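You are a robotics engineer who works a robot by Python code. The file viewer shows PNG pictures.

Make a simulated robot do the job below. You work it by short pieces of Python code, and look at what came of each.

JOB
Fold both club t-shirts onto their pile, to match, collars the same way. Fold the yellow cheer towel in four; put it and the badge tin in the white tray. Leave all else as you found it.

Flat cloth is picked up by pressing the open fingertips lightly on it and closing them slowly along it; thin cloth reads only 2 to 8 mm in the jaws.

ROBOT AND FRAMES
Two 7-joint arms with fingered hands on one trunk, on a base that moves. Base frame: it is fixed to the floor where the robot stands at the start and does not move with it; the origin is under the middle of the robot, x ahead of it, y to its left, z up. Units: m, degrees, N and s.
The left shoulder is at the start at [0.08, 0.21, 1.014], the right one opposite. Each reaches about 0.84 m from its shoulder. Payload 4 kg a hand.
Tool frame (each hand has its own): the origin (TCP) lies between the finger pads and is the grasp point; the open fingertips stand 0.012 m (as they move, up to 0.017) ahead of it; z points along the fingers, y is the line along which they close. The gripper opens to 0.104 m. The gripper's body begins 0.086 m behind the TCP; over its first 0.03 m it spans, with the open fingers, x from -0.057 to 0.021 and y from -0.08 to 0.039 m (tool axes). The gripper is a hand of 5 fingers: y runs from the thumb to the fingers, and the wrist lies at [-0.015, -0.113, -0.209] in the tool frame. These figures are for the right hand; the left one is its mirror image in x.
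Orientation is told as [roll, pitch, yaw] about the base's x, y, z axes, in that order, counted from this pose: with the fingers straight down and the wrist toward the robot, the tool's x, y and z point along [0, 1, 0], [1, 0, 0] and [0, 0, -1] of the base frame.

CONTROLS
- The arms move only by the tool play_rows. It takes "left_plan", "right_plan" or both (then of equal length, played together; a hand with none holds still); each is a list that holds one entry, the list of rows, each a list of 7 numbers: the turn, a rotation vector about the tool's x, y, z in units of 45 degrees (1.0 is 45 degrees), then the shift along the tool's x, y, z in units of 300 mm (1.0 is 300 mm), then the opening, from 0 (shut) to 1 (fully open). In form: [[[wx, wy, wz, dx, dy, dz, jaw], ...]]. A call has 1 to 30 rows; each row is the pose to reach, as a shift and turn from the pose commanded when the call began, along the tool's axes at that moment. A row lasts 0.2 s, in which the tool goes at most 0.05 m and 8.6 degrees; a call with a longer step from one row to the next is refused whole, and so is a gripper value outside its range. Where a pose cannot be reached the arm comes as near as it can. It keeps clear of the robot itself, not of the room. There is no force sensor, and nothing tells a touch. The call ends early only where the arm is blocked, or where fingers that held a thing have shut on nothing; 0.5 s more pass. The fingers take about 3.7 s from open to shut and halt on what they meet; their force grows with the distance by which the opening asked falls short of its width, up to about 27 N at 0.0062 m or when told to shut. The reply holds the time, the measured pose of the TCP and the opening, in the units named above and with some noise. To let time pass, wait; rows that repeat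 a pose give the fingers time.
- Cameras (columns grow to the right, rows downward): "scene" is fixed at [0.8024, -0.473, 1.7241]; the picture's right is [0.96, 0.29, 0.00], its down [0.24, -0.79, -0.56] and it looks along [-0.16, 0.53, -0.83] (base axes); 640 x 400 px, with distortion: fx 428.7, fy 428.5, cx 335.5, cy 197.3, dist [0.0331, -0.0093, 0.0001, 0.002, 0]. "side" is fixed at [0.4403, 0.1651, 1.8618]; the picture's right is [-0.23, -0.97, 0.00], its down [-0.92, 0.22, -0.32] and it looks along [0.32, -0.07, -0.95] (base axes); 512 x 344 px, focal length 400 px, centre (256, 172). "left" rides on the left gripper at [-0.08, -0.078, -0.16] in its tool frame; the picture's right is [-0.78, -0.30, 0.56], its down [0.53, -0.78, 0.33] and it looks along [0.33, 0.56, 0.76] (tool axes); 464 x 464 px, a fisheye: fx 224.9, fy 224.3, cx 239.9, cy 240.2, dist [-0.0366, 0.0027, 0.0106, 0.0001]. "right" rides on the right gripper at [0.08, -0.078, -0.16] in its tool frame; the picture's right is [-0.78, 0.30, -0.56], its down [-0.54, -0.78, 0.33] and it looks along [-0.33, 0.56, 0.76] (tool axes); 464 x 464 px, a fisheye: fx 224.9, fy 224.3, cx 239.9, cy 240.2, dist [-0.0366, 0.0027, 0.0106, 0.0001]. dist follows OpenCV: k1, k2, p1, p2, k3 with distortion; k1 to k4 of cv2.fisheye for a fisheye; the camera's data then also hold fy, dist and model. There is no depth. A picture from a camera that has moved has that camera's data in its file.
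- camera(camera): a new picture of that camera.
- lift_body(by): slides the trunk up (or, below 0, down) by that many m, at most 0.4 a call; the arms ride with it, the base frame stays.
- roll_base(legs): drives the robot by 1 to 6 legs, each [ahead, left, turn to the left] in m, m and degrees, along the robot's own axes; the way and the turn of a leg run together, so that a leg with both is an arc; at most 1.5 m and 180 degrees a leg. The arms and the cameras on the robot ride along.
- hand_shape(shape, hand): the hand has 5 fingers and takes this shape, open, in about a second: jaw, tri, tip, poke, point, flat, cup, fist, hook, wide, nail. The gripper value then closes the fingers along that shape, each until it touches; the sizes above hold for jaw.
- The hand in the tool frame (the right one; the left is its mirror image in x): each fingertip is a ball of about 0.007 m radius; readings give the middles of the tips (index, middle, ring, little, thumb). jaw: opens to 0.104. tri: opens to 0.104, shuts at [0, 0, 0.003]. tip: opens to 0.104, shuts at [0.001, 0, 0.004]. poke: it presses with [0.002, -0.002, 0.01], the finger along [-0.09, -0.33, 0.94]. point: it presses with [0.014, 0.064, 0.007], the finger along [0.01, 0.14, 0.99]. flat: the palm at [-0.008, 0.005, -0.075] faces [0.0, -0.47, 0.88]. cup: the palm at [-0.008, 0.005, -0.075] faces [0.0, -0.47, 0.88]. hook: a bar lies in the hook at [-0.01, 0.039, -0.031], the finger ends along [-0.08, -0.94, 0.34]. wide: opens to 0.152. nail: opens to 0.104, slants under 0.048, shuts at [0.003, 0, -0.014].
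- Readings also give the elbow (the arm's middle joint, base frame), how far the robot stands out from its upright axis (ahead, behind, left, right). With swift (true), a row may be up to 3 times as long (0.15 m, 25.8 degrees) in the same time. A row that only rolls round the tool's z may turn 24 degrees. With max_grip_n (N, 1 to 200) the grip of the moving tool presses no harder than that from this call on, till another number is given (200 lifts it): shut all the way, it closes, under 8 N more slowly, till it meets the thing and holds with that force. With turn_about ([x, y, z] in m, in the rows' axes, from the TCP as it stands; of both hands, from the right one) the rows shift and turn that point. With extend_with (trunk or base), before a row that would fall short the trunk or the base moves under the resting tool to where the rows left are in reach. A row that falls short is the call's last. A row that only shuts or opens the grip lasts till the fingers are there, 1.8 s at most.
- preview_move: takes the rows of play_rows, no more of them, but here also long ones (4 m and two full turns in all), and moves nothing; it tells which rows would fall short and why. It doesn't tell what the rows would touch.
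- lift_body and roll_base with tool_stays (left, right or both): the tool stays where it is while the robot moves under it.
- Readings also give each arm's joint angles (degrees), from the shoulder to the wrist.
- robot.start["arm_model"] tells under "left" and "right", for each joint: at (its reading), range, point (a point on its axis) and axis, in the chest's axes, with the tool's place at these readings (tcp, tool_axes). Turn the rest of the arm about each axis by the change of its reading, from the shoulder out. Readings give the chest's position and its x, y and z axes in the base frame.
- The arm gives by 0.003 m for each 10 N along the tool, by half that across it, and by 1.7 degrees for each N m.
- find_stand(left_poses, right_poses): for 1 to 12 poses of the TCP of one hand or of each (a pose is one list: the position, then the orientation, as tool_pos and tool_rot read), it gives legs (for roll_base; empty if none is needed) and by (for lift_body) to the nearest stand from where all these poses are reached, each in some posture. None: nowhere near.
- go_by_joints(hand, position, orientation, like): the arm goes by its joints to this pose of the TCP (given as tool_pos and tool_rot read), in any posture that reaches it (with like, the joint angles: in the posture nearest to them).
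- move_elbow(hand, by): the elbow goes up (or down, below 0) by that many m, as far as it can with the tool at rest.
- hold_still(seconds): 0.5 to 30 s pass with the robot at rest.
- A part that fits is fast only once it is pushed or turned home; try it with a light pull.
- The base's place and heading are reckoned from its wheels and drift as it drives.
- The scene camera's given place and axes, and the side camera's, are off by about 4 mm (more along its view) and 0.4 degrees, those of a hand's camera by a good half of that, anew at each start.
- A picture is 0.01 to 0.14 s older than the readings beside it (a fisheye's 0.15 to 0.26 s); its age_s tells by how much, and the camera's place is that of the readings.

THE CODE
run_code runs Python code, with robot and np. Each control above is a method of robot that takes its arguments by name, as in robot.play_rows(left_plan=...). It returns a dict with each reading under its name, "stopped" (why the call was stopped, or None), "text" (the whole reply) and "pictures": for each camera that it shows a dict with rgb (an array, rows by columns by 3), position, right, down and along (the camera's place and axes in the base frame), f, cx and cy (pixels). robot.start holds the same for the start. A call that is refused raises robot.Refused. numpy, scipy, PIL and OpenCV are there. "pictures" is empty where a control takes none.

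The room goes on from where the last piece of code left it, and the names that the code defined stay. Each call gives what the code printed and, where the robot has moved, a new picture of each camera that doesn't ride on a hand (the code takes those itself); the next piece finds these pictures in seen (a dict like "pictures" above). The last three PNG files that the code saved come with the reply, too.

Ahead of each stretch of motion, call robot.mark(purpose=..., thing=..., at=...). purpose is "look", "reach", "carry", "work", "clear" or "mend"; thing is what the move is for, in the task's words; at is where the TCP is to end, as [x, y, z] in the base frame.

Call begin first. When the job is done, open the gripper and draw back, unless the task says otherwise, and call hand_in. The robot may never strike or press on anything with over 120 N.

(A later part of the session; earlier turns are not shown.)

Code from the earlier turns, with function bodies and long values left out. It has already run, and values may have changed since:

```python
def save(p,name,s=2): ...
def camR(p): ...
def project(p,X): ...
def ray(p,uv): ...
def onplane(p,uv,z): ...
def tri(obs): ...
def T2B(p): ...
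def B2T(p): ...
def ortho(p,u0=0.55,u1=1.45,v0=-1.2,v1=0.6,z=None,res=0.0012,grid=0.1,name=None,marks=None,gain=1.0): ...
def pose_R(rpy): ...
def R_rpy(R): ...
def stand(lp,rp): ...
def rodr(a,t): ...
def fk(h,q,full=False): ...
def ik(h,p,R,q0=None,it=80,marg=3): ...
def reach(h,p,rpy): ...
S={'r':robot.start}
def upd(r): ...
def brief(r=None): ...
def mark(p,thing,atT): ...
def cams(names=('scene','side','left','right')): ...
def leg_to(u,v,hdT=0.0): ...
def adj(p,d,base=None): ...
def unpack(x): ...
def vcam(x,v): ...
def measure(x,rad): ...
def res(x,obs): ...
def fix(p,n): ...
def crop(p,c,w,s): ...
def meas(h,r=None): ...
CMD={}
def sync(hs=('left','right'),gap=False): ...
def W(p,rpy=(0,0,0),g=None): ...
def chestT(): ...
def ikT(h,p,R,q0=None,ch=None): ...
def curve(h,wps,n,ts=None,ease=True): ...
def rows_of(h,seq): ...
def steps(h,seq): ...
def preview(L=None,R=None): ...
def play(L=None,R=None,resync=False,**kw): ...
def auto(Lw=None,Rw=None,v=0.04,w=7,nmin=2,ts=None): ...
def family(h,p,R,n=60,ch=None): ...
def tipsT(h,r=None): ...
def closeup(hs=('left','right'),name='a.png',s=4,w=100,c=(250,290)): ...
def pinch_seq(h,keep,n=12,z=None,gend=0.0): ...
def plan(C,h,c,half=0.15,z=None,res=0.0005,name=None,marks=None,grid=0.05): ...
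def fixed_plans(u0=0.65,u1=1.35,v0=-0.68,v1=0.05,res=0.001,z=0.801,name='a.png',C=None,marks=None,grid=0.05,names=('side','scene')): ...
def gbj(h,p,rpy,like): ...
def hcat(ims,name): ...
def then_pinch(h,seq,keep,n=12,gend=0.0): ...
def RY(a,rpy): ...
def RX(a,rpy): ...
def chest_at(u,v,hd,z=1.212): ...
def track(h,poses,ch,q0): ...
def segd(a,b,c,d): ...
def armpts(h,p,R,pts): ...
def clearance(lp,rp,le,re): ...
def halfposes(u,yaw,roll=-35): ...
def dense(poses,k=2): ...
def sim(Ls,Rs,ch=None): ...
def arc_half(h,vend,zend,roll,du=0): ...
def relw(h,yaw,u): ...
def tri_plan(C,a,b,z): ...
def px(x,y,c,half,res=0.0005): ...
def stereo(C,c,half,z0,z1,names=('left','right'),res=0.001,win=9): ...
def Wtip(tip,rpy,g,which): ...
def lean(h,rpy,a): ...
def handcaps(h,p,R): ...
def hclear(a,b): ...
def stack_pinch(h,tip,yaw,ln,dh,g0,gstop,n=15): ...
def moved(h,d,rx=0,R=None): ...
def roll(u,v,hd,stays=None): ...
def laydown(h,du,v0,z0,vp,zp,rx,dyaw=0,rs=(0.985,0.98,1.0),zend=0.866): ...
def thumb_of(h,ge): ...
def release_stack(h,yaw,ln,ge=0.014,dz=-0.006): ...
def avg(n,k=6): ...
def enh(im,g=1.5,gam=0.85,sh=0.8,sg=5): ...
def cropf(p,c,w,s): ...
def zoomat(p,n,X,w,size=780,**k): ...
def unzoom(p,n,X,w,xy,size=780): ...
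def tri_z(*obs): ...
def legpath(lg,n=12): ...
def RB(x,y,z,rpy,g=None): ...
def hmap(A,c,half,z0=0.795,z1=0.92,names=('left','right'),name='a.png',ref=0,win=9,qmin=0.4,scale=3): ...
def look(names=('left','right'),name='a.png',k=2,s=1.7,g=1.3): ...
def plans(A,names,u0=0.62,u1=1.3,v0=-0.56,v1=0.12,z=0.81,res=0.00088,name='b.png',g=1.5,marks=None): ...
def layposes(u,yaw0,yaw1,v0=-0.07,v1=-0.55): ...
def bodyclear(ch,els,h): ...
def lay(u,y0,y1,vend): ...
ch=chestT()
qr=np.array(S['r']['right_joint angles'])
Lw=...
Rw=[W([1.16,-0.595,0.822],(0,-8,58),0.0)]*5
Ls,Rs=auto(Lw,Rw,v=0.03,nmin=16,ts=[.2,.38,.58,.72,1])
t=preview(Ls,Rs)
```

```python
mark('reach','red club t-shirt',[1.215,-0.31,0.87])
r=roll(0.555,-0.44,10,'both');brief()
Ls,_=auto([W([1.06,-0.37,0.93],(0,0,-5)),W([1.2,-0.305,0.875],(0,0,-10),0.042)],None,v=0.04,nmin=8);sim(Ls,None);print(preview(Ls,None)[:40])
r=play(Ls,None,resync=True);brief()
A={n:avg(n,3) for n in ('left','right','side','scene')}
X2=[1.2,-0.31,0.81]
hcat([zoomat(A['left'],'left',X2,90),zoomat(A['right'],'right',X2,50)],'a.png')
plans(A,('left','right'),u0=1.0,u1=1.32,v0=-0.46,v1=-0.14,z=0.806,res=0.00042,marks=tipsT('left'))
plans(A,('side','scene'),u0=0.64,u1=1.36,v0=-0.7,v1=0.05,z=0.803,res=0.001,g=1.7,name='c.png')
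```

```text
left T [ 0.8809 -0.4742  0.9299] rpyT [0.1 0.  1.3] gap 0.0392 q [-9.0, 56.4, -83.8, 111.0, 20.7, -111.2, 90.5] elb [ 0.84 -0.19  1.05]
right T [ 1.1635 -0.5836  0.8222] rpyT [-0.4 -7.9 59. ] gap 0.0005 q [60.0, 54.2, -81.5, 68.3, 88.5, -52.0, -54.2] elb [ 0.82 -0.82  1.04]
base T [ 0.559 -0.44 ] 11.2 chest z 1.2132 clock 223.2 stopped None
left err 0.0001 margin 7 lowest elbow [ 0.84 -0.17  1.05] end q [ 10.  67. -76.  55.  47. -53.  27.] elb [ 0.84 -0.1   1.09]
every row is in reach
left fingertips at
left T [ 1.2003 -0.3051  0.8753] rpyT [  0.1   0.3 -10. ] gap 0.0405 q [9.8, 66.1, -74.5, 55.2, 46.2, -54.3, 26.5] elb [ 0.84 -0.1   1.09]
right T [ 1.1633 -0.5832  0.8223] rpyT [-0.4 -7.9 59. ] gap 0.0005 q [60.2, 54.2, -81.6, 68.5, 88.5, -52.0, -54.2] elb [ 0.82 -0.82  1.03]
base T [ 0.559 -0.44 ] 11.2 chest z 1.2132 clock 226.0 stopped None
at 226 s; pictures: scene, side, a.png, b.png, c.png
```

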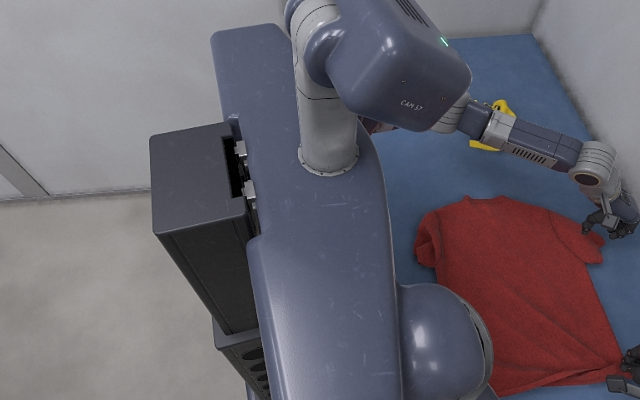

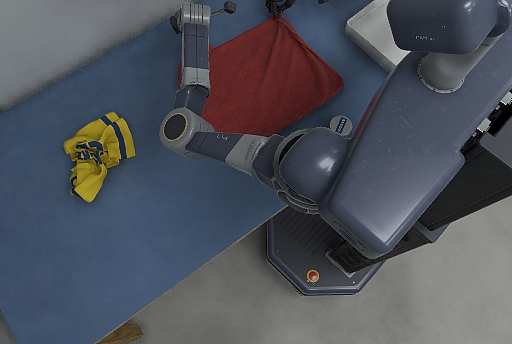

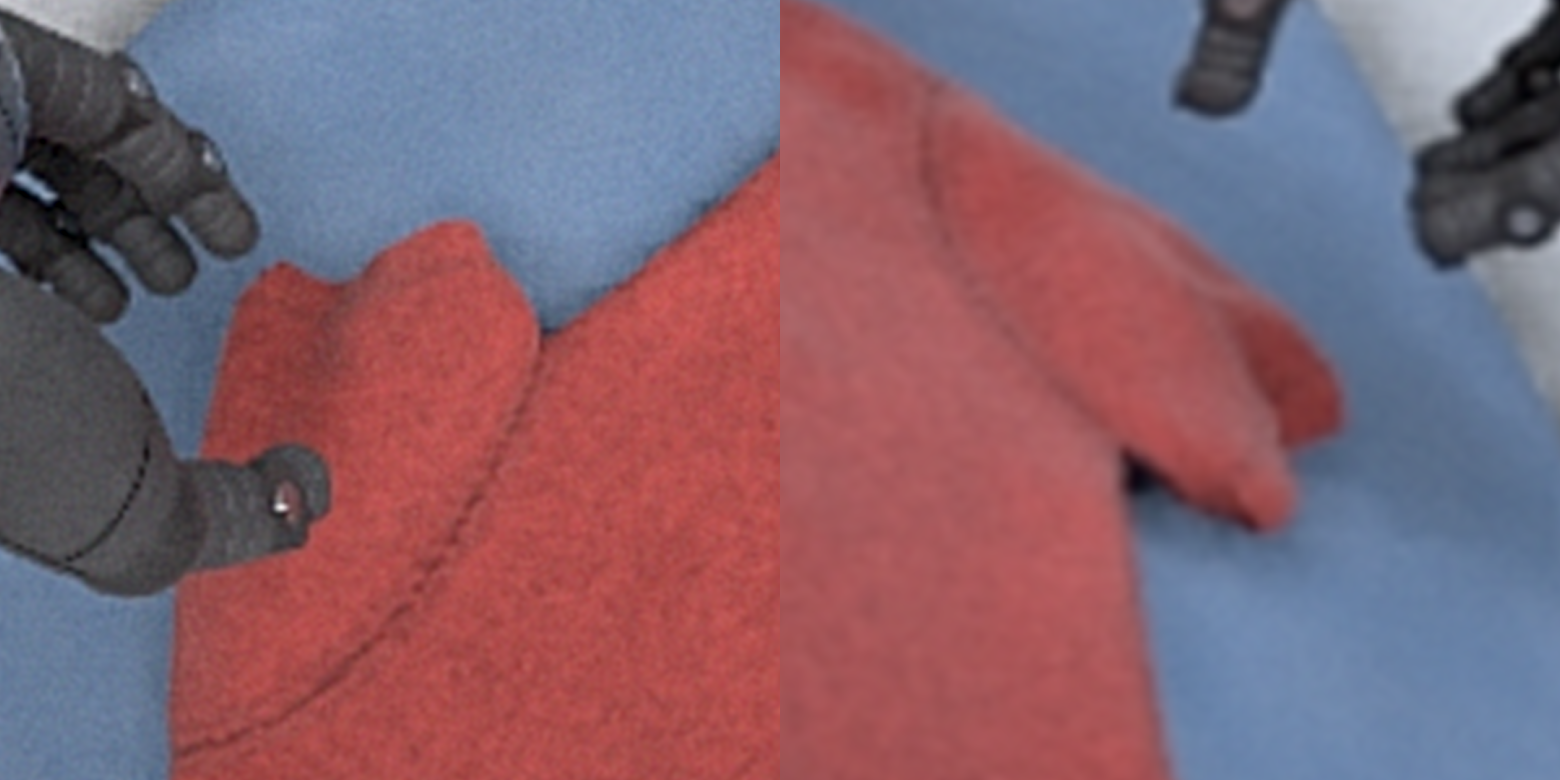

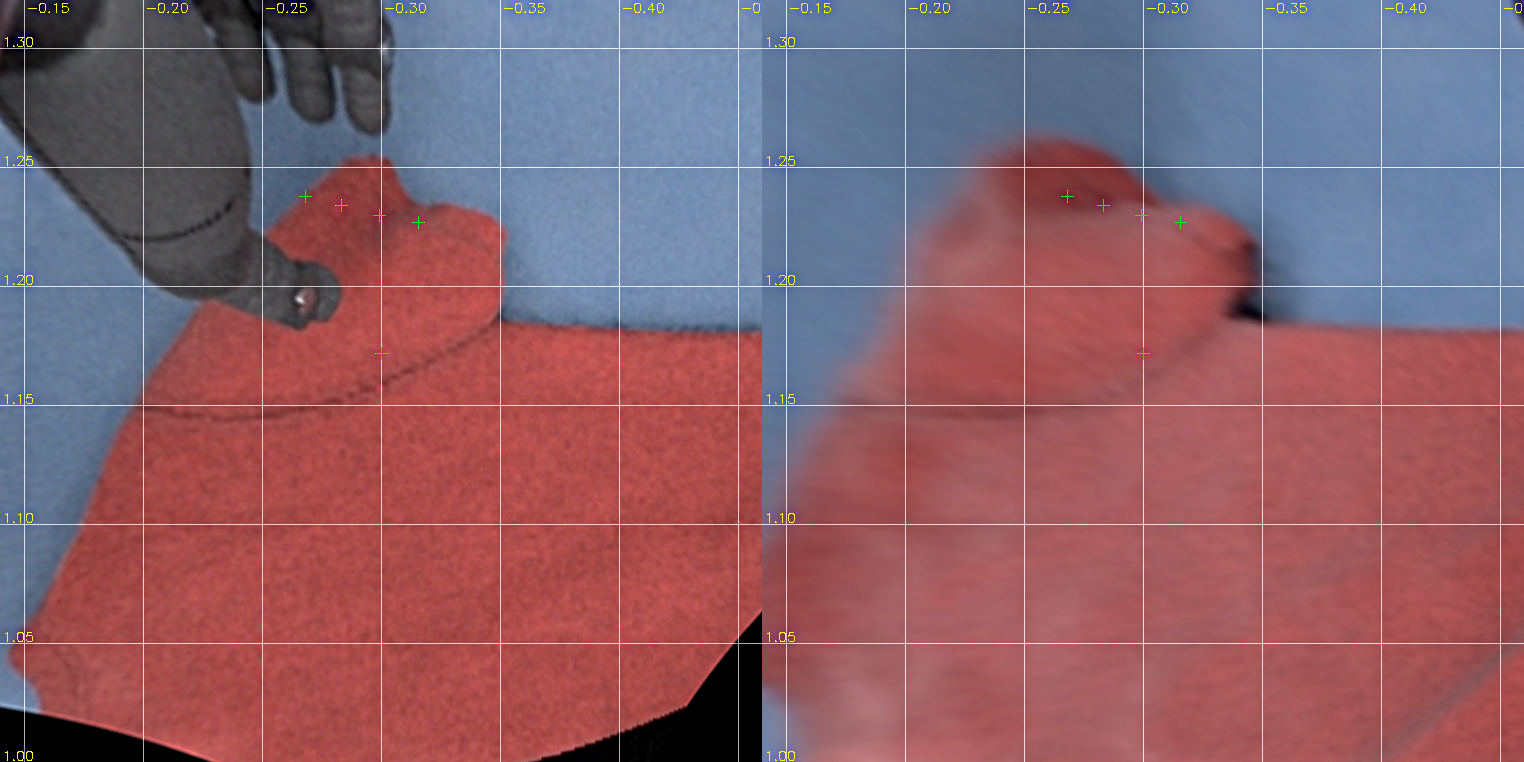

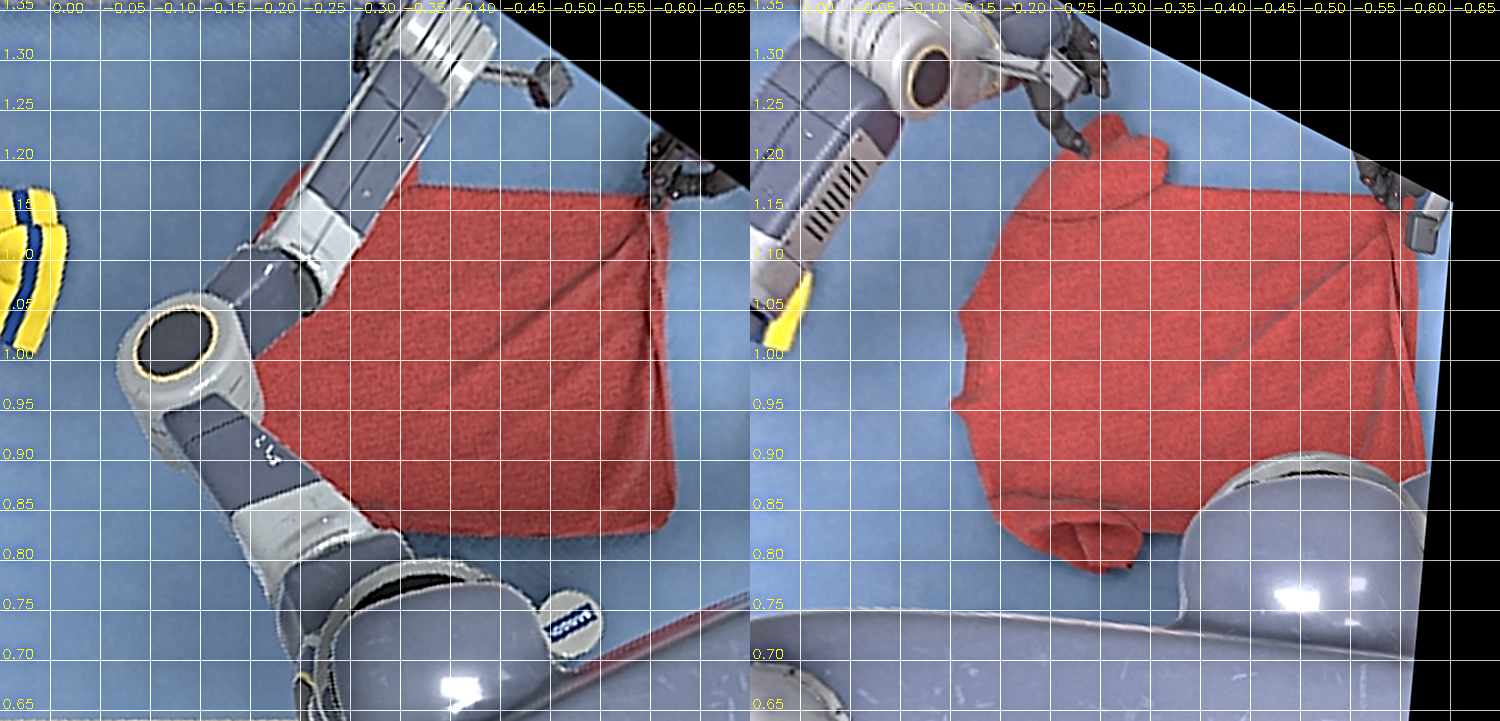

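```python
o=(0,1.0,-12)
s1,_=auto([W([1.234,-0.288,0.838],o,0.04),W([1.234,-0.288,0.8106],o,0.04)],None,v=0.02,nmin=6,ts=[.6,1]);print(preview(s1,None)[:30])
r=play(s1+then_pinch('left',s1,-1.3,n=12),None);brief();print(tipsT('left').round(4))
A={n:avg(n,2) for n in ('left','right')}
hcat([zoomat(A['left'],'left',X2,90),zoomat(A['right'],'right',X2,50)],'a.png')
```

```text
every row is in reach
left fin
left T [ 1.2122 -0.2824  0.812 ] rpyT [ -0.3   0.5 -11.7] gap 0.0046 q [7.6, 62.2, -74.4, 42.9, 50.8, -43.8, 15.7] elb [ 0.84 -0.11  1.07]
right T [ 1.1631 -0.583   0.8225] rpyT [-0.5 -7.9 59. ] gap 0.0005 q [60.2, 54.3, -81.5, 68.6, 88.5, -52.1, -54.1] elb [ 0.82 -0.82  1.03]
base T [ 0.559 -0.44 ] 11.2 chest z 1.2122 clock 230.5 stopped None
[[ 1.2197 -0.295   0.8082]
 [ 1.2223 -0.2732  0.8092]
 [ 1.2223 -0.2564  0.8116]
 [ 1.2288 -0.242   0.8231]
 [ 1.2126 -0.2848  0.8125]]
at 230 s; pictures: scene, side, a.png
```

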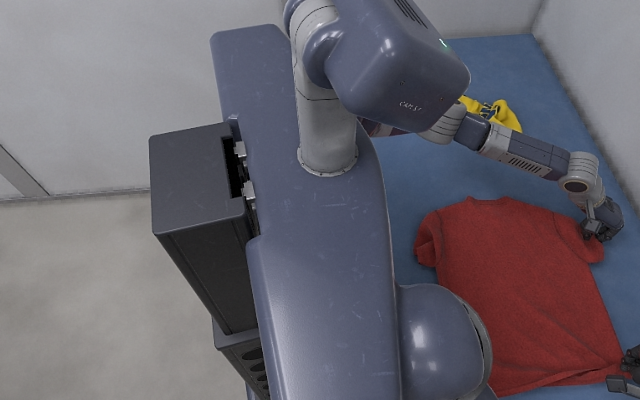

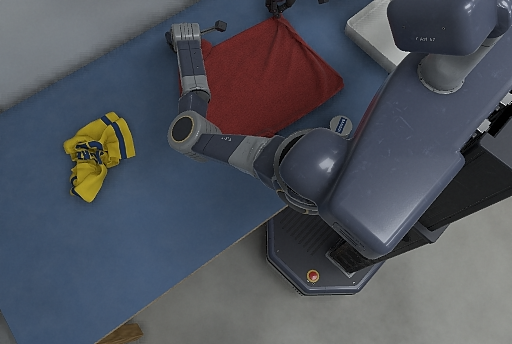

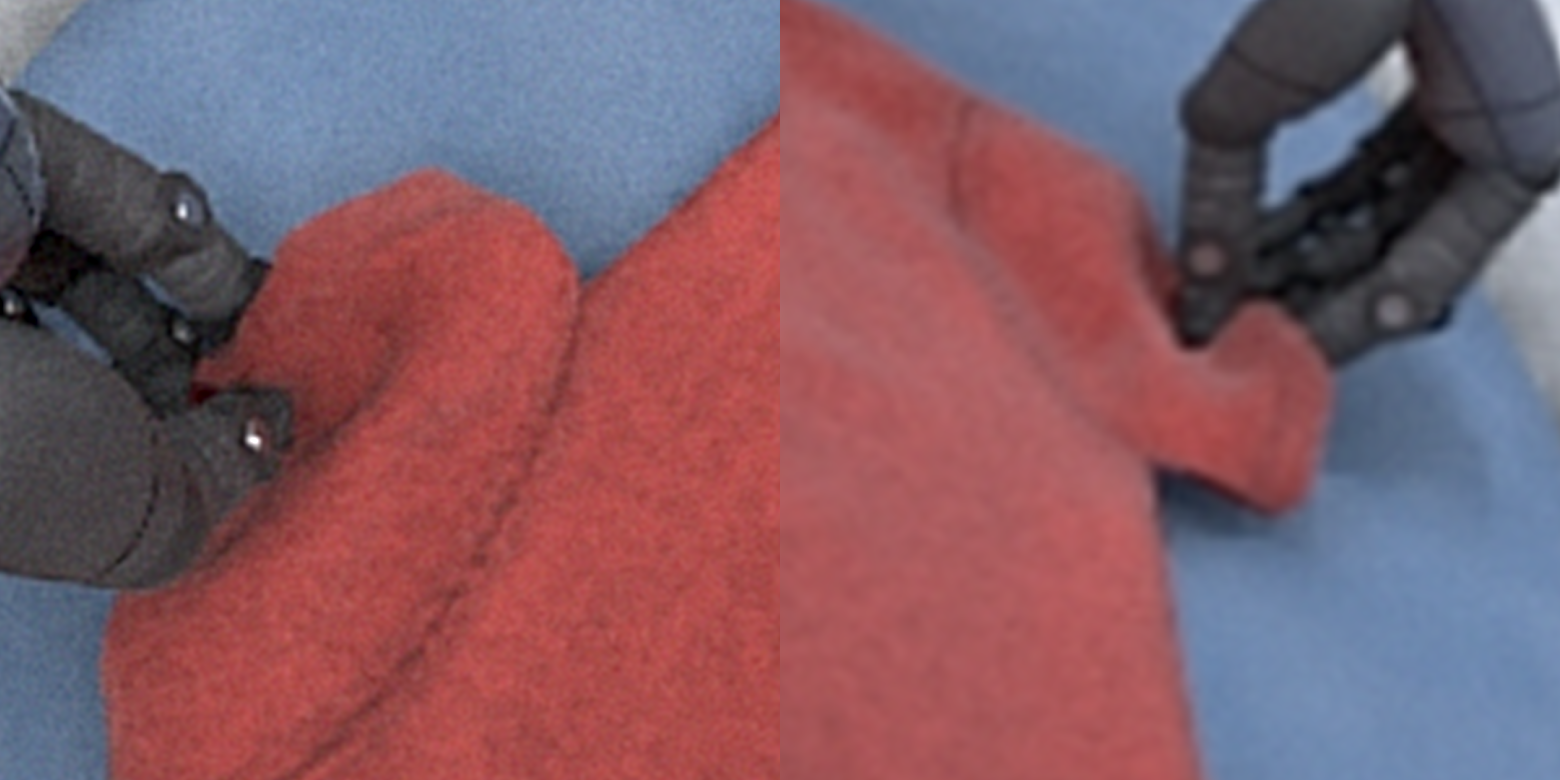

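```python
mark('work','red club t-shirt',[1.005,-0.27,0.83])
Lw=[W([1.175,-0.278,0.862],(0,-6,-10)),W([1.11,-0.272,0.895],(0,-18,-8)),W([1.05,-0.268,0.868],(0,-30,-5)),W([1.004,-0.267,0.833],(0,-38,-5))]
Rw=[W([1.145,-0.586,0.838],RY(-4,(0,-8,70))),W([1.112,-0.588,0.85],RY(-12,(0,-6,83))),W([1.08,-0.589,0.842],RY(-24,(0,-4,92))),W([1.058,-0.59,0.828],RY(-34,(0,-2,97)))]
Ls,Rs=auto(Lw,Rw,v=0.024,w=6,nmin=16,ts=[.26,.52,.78,1]);t=preview(Ls,Rs);print(len(Ls),t[:200]);sim(Ls,Rs);print(min(hclear(a,b) for a,b in zip(Ls,Rs)))
if t.startswith('every'):
    r=play(Ls,Rs);brief()
    A=look(k=2);A.update({n:avg(n,3) for n in ('side','scene')})
    plans(A,('side','scene'),u0=0.64,u1=1.36,v0=-0.7,v1=0.05,z=0.806,res=0.001,g=1.7)
```

```text
17 every row is in reach
left fingertips at the last pose, as now bent (base frame): [[1.043, 0.132, 0.835], [1.034, 0.151, 0.835], [1.025, 0.165, 0.835], [1.016, 0.179, 0.846], [1.031, 0.136, 0.833]]
ri
left err 0.0003 margin 3 lowest elbow [ 0.56 -0.08  0.94] end q [ 104.   25. -142.  103.  -53.  -23.   73.] elb [ 0.52 -0.09  0.95]
right err 0.0003 margin 17 lowest elbow [ 0.7  -0.84  1.  ] end q [  90.   45. -100.   99.   76.  -53.  -96.] elb [ 0.7  -0.84  1.  ]
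clear 0.203
0.20534375596877646
left T [ 1.0037 -0.2667  0.832 ] rpyT [ -0.1 -38.   -4.9] gap 0.0022 q [100.2, 26.9, -140.0, 102.3, -55.4, -24.4, 77.5] elb [ 0.53 -0.08  0.95]
right T [ 1.0577 -0.59    0.828 ] rpyT [-33.7   2.3  96.9] gap 0.0005 q [90.4, 45.1, -99.7, 98.8, 75.8, -53.2, -96.1] elb [ 0.7  -0.84  1.  ]
base T [ 0.559 -0.44 ] 11.2 chest z 1.2133 clock 235.1 stopped None
at 235 s; pictures: scene, side, a.png, b.png
```

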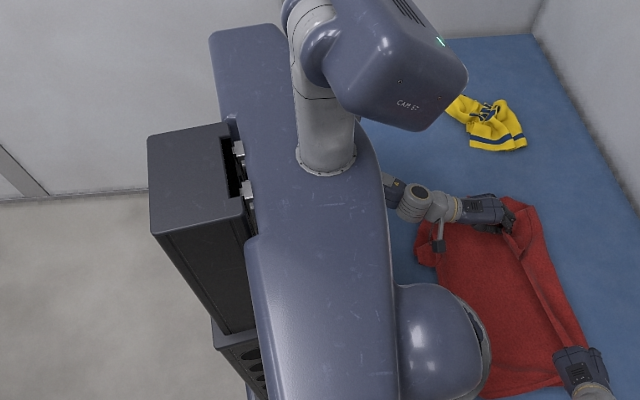

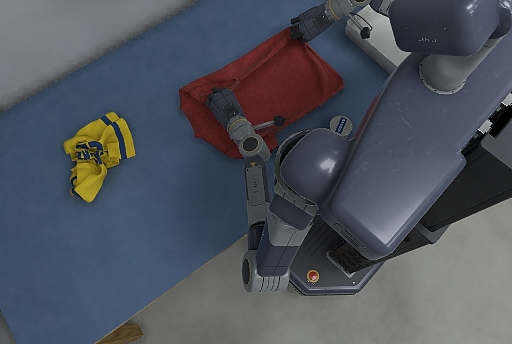

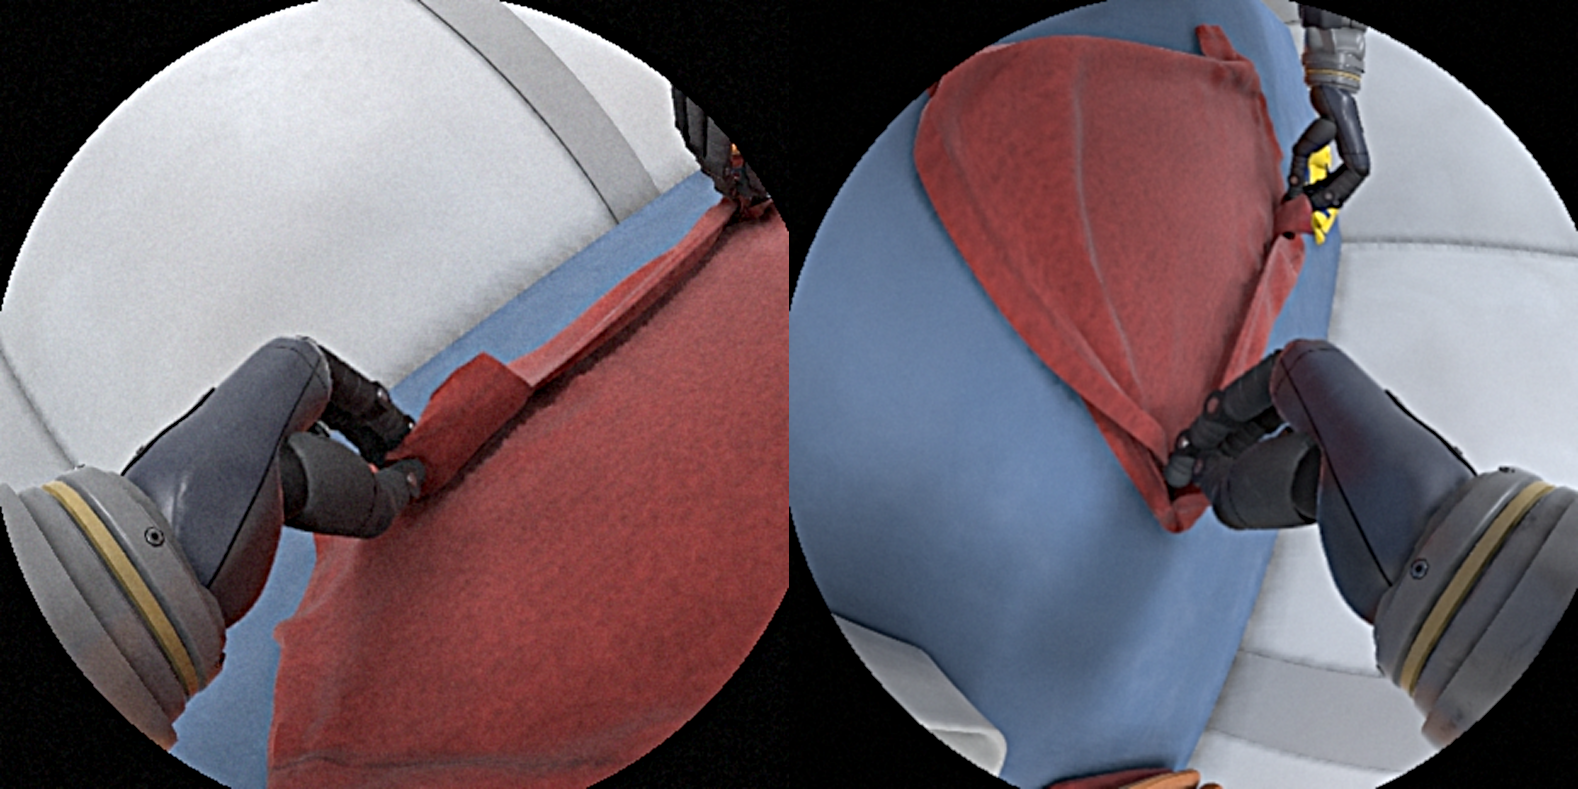

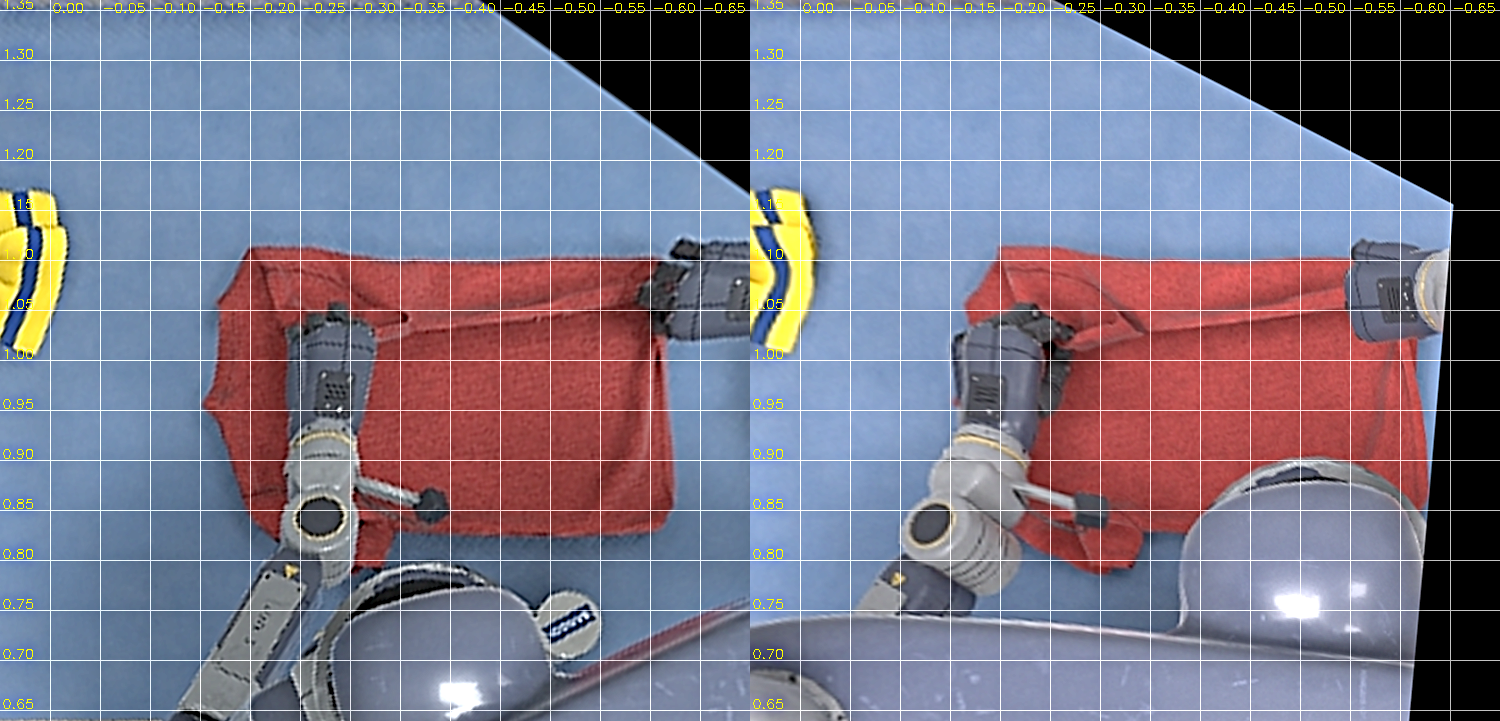

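```python
mark('clear','red club t-shirt',[0.93,-0.28,0.92])
Lw=[W([0.992,-0.267,0.831],(0,-38,-5),0.0),W([0.98,-0.267,0.836],(0,-32,-5),0.02),W([0.962,-0.267,0.848],(0,-18,-5),0.036),W([0.94,-0.27,0.92],(0,0,-5),0.04)]
Rw=[W([1.052,-0.592,0.826],RY(-34,(0,-2,97)),0.0),W([1.046,-0.594,0.828],RY(-32,(0,-2,95)),0.02),W([1.036,-0.596,0.845],RY(-22,(0,-2,88)),0.036),W([0.99,-0.59,0.92],(0,0,60),0.04)]
Ls,Rs=auto(Lw,Rw,v=0.03,nmin=14,ts=[.12,.35,.58,1]);t=preview(Ls,Rs);print(len(Ls),t[:100])
r=play(Ls,Rs,resync=True);brief()
mark('reach','red club t-shirt',[0.8,-0.29,0.92])
r=roll(0.41,-0.44,3);brief()
A=look(k=3);A.update({n:avg(n,3) for n in ('side','scene')})
plans(A,('side','scene'),u0=0.64,u1=1.36,v0=-0.7,v1=0.05,z=0.806,res=0.001,g=1.7)
plans(A,('left','right'),u0=0.7,u1=1.15,v0=-0.65,v1=-0.12,z=0.806,res=0.0007,g=1.5,name='c.png')
```

```text
15 every row is in reach
left fingertips at the last pose, as now bent (base frame): [[0.985, 0.109, 0.
left T [ 0.9397 -0.27    0.9186] rpyT [ 0.1 -0.3 -4.9] gap 0.0394 q [50.9, 49.6, -93.1, 123.7, 25.1, -84.4, 47.9] elb [ 0.68 -0.    1.02]
right T [ 0.9891 -0.5898  0.9196] rpyT [-0.2  0.1 60. ] gap 0.0394 q [87.3, 54.4, -88.0, 115.4, 73.4, -72.4, -26.1] elb [ 0.72 -0.87  1.04]
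base T [ 0.559 -0.44 ] 11.2 chest z 1.2123 clock 238.7 stopped None
left T [ 0.809  -0.3259  0.9191] rpyT [  0.1  -0.4 -13.1] gap 0.0394 q [51.0, 49.6, -93.2, 123.8, 25.0, -84.3, 47.9] elb [ 0.59 -0.03  1.02]
right T [ 0.8124 -0.6495  0.9201] rpyT [-0.3  0.  51.7] gap 0.0394 q [87.4, 54.3, -88.1, 115.4, 73.4, -72.4, -26.2] elb [ 0.5  -0.89  1.04]
base T [ 0.403 -0.436] 3.3 chest z 1.2124 clock 240.5 stopped None
at 240 s; pictures: scene, side, a.png, b.png, c.png
```

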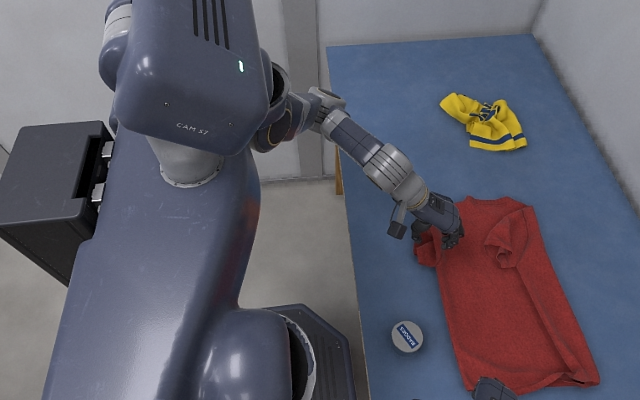

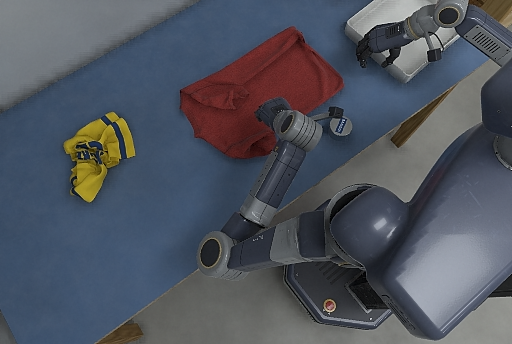

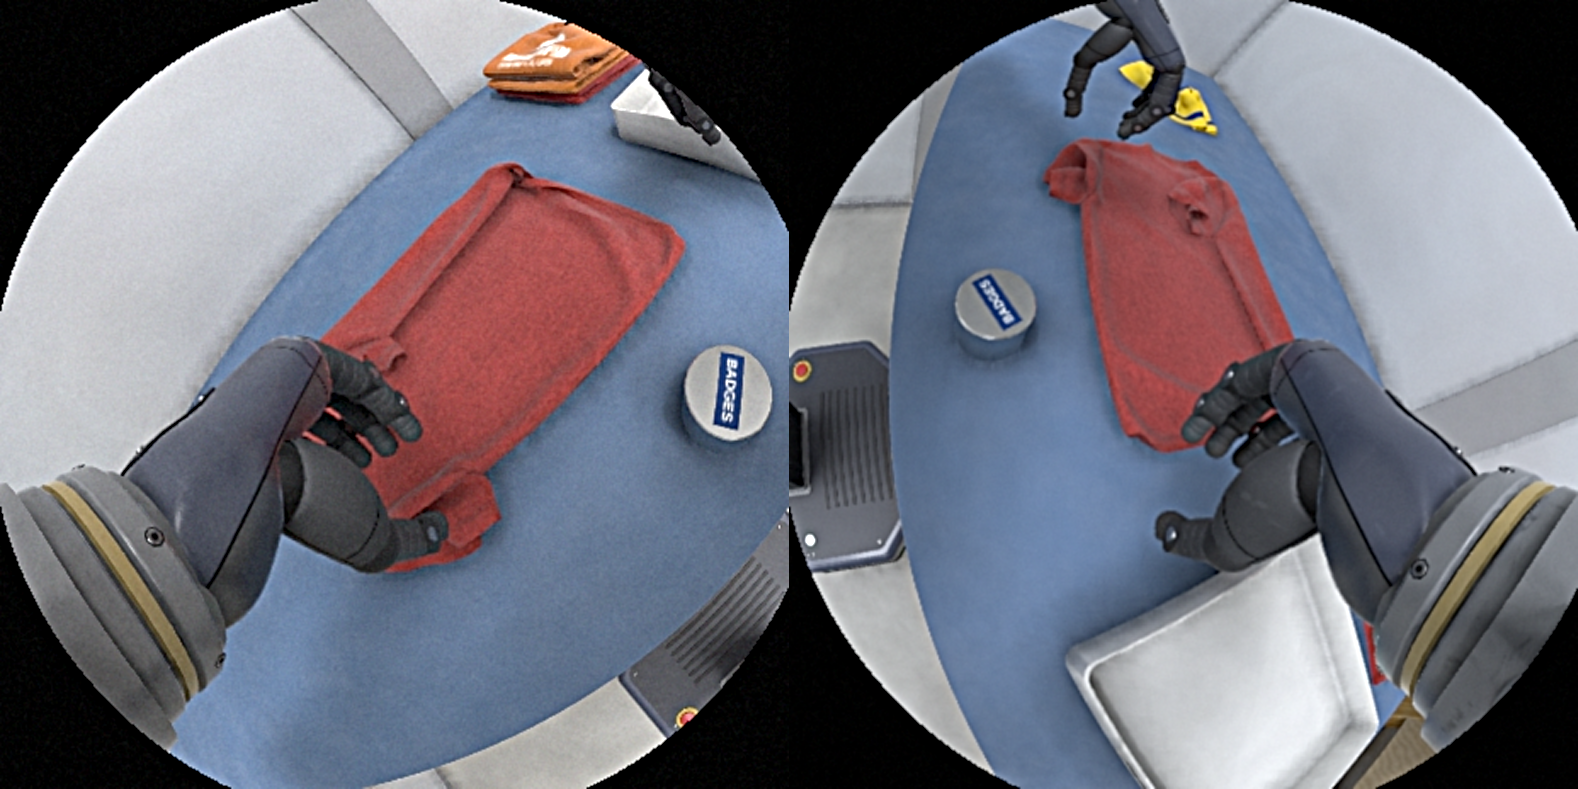

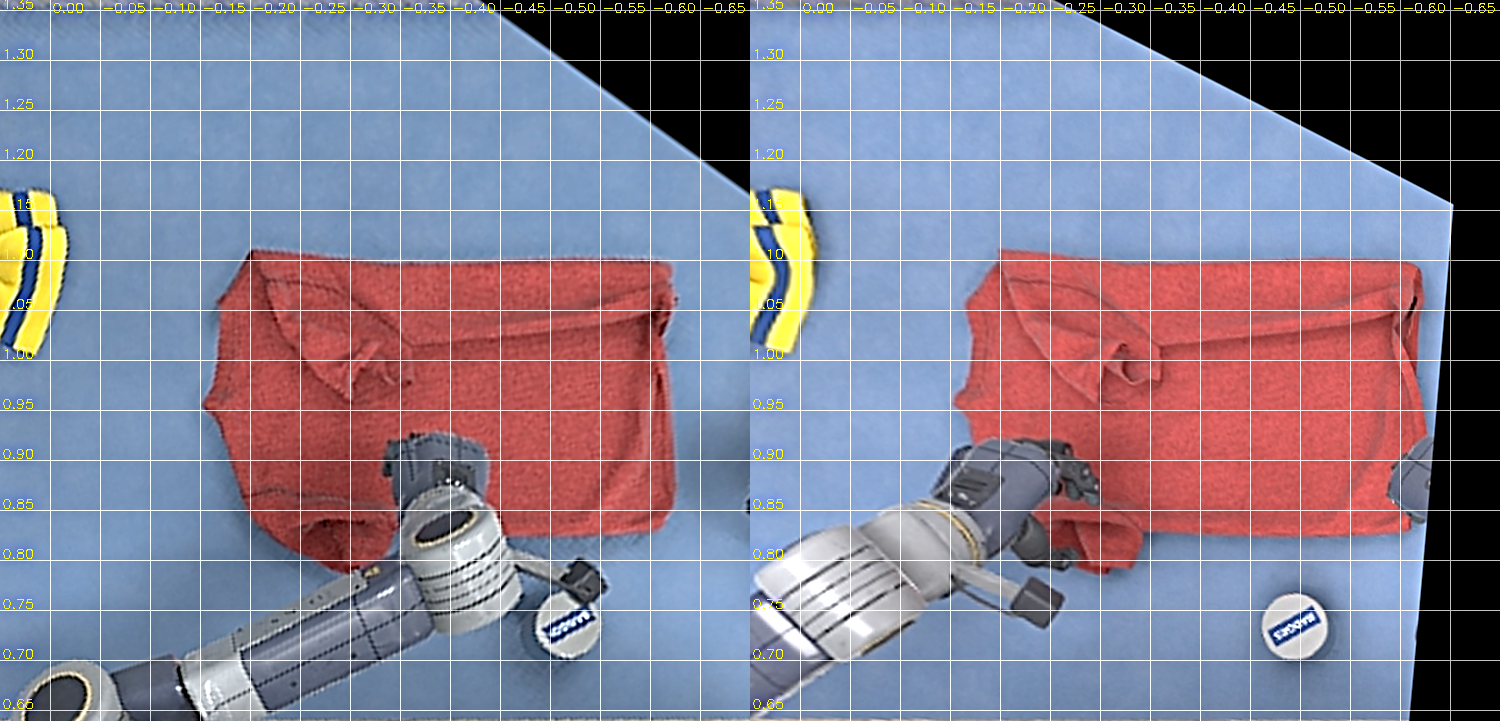

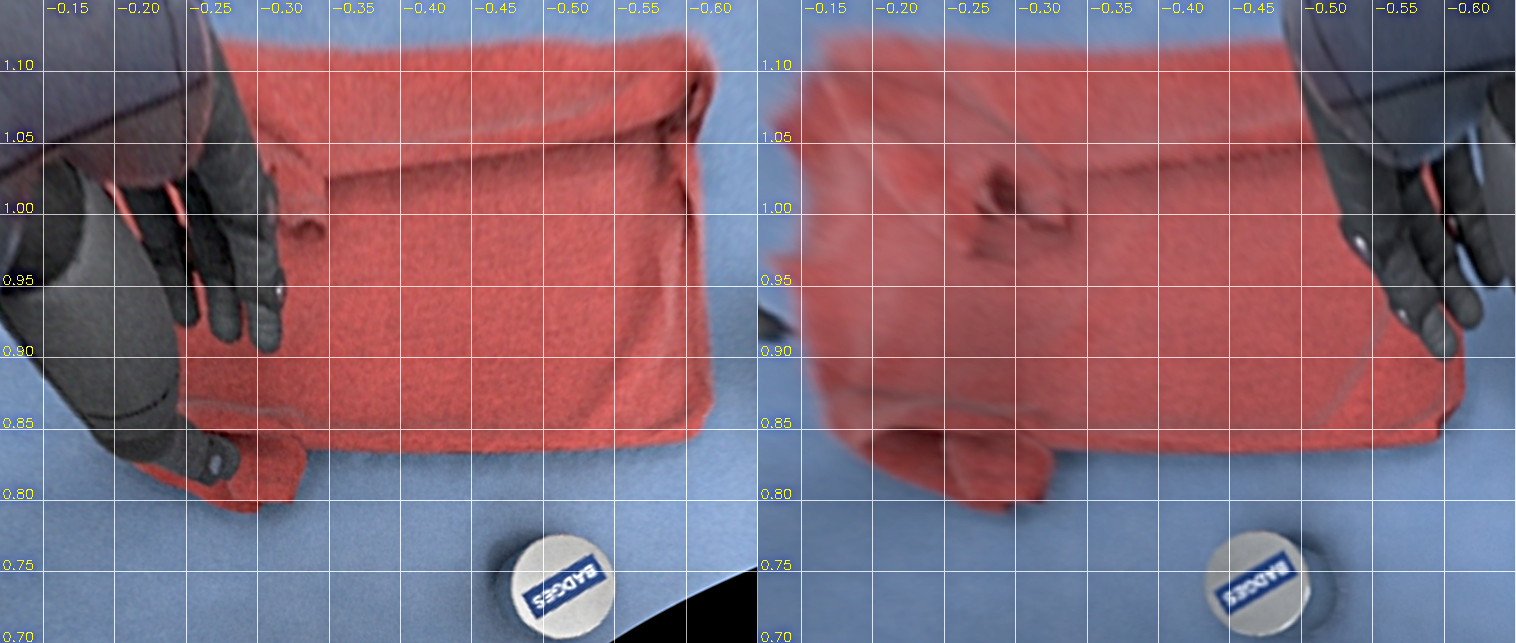

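```python
import inspect
print(brief())
```

```text
left T [ 0.809  -0.3259  0.9191] rpyT [  0.1  -0.4 -13.1] gap 0.0394 q [51.0, 49.6, -93.2, 123.8, 25.0, -84.3, 47.9] elb [ 0.59 -0.03  1.02]
right T [ 0.8124 -0.6495  0.9201] rpyT [-0.3  0.  51.7] gap 0.0394 q [87.4, 54.3, -88.1, 115.4, 73.4, -72.4, -26.2] elb [ 0.5  -0.89  1.04]
base T [ 0.403 -0.436] 3.3 chest z 1.2124 clock 240.5 stopped None
None
at 240 s; pictures: none, as the robot has not moved
```

```python
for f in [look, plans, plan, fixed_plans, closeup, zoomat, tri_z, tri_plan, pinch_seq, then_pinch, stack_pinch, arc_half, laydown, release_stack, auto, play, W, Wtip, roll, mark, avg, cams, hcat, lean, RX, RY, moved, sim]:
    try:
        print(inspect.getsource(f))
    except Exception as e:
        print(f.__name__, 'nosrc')
A=look(('left','right'),'a.png',k=3)
B=look(('scene','side'),'c.png',k=3)
print(type(A), A.keys() if hasattr(A,'keys') else None)
plans(A,('left','right'),0.70,1.20,-0.70,-0.10,z=0.803,res=0.0007,name='b.png')
```

```text
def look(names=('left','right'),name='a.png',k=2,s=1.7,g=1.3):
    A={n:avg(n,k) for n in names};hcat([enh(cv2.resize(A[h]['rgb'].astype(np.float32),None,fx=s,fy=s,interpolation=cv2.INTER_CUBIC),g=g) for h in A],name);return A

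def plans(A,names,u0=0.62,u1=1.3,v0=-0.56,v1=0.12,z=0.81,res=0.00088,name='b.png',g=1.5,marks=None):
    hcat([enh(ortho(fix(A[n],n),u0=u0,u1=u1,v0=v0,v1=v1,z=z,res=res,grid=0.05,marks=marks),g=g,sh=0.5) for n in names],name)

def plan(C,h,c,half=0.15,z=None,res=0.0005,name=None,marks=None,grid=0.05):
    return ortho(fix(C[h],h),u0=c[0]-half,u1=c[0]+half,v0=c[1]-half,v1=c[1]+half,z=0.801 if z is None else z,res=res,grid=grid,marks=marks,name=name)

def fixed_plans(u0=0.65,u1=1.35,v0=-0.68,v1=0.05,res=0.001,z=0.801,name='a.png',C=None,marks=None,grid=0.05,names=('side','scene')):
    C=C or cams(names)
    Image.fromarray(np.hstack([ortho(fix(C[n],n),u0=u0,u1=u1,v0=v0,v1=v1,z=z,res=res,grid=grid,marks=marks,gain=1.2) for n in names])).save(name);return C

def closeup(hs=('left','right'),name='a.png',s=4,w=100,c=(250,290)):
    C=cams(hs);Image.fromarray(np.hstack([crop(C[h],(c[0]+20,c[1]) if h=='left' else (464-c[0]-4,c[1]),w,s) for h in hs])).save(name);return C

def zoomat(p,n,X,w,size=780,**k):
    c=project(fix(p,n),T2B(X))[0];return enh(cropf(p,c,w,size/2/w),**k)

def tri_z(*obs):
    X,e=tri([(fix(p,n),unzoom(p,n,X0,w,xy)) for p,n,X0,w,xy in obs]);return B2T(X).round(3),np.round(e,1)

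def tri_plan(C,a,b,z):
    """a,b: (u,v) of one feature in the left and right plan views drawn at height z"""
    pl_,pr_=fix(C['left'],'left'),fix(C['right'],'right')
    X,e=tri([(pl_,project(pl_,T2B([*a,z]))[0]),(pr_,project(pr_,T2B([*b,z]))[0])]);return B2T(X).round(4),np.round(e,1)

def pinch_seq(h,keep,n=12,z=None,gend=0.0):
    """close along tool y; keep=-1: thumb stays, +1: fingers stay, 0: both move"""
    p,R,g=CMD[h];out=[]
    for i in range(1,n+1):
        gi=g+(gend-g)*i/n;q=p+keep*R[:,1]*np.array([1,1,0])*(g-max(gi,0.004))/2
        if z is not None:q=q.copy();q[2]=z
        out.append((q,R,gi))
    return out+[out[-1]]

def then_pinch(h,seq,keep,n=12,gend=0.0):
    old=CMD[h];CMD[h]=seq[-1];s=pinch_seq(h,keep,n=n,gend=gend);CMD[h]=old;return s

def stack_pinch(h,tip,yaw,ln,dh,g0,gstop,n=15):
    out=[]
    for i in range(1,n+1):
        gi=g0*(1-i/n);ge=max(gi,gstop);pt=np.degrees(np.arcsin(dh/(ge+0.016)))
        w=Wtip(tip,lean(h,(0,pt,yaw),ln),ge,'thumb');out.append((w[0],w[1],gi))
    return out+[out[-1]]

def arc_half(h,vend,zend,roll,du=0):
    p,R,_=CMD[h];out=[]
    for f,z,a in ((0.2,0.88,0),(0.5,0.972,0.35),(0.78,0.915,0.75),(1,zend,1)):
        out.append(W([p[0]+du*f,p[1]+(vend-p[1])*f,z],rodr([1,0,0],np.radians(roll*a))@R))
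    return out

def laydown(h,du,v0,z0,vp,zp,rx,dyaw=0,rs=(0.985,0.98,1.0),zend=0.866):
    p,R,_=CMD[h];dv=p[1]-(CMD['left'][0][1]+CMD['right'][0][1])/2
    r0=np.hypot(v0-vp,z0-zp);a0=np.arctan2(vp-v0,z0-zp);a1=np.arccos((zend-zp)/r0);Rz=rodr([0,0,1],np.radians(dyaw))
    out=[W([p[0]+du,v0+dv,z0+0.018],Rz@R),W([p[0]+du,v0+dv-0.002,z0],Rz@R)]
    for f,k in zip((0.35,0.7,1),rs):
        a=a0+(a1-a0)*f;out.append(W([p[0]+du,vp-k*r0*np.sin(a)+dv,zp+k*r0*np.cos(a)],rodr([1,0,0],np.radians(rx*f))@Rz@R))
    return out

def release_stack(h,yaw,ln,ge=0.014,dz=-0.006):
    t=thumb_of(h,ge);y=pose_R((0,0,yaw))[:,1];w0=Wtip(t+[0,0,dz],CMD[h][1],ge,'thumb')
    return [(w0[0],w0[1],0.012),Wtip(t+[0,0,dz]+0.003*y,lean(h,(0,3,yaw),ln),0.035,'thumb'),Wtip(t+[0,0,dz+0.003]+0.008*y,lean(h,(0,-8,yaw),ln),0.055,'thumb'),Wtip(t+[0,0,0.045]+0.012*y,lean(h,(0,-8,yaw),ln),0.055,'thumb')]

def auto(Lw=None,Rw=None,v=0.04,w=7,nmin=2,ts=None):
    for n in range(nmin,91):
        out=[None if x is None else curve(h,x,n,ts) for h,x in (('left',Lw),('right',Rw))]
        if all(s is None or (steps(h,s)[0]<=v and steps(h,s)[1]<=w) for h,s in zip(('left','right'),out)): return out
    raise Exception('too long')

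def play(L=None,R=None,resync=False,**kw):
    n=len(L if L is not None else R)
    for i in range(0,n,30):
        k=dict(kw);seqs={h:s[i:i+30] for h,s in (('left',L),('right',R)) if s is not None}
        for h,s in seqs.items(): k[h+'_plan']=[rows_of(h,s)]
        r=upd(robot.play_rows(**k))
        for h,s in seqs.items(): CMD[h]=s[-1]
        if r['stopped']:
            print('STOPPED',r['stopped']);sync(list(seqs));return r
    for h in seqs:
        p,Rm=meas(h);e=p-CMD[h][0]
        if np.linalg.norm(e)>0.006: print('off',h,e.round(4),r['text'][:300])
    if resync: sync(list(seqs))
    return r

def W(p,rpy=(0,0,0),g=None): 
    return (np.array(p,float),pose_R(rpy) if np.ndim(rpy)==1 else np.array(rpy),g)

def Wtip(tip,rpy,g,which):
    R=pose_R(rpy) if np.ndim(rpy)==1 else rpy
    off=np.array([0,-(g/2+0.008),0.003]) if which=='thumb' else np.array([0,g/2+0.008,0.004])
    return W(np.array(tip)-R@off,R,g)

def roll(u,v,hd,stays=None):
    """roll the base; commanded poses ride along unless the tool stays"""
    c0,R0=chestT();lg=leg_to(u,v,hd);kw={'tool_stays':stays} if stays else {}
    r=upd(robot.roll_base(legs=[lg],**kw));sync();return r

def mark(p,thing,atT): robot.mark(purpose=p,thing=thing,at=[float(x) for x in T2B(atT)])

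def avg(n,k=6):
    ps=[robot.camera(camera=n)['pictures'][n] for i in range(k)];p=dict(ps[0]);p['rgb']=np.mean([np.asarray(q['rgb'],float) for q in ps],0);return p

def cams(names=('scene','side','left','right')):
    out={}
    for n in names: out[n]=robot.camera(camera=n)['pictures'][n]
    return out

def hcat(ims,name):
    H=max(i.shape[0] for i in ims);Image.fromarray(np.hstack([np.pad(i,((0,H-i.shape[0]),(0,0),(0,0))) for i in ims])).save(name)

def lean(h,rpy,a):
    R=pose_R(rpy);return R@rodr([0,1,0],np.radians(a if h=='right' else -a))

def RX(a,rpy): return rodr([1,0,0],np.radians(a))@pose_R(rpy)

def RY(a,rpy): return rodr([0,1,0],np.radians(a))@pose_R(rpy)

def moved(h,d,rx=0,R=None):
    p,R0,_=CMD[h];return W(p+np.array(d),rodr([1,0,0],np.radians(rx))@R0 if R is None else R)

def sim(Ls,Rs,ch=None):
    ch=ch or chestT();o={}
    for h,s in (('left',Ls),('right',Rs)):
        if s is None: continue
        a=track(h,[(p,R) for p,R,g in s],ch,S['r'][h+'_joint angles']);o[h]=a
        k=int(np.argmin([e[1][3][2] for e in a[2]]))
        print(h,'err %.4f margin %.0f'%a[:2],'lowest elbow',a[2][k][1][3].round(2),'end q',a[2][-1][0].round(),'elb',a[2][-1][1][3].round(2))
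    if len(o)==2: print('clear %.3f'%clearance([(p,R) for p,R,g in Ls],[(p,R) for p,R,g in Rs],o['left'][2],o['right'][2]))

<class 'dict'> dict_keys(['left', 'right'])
at 240 s; pictures: a.png, c.png, b.png
```

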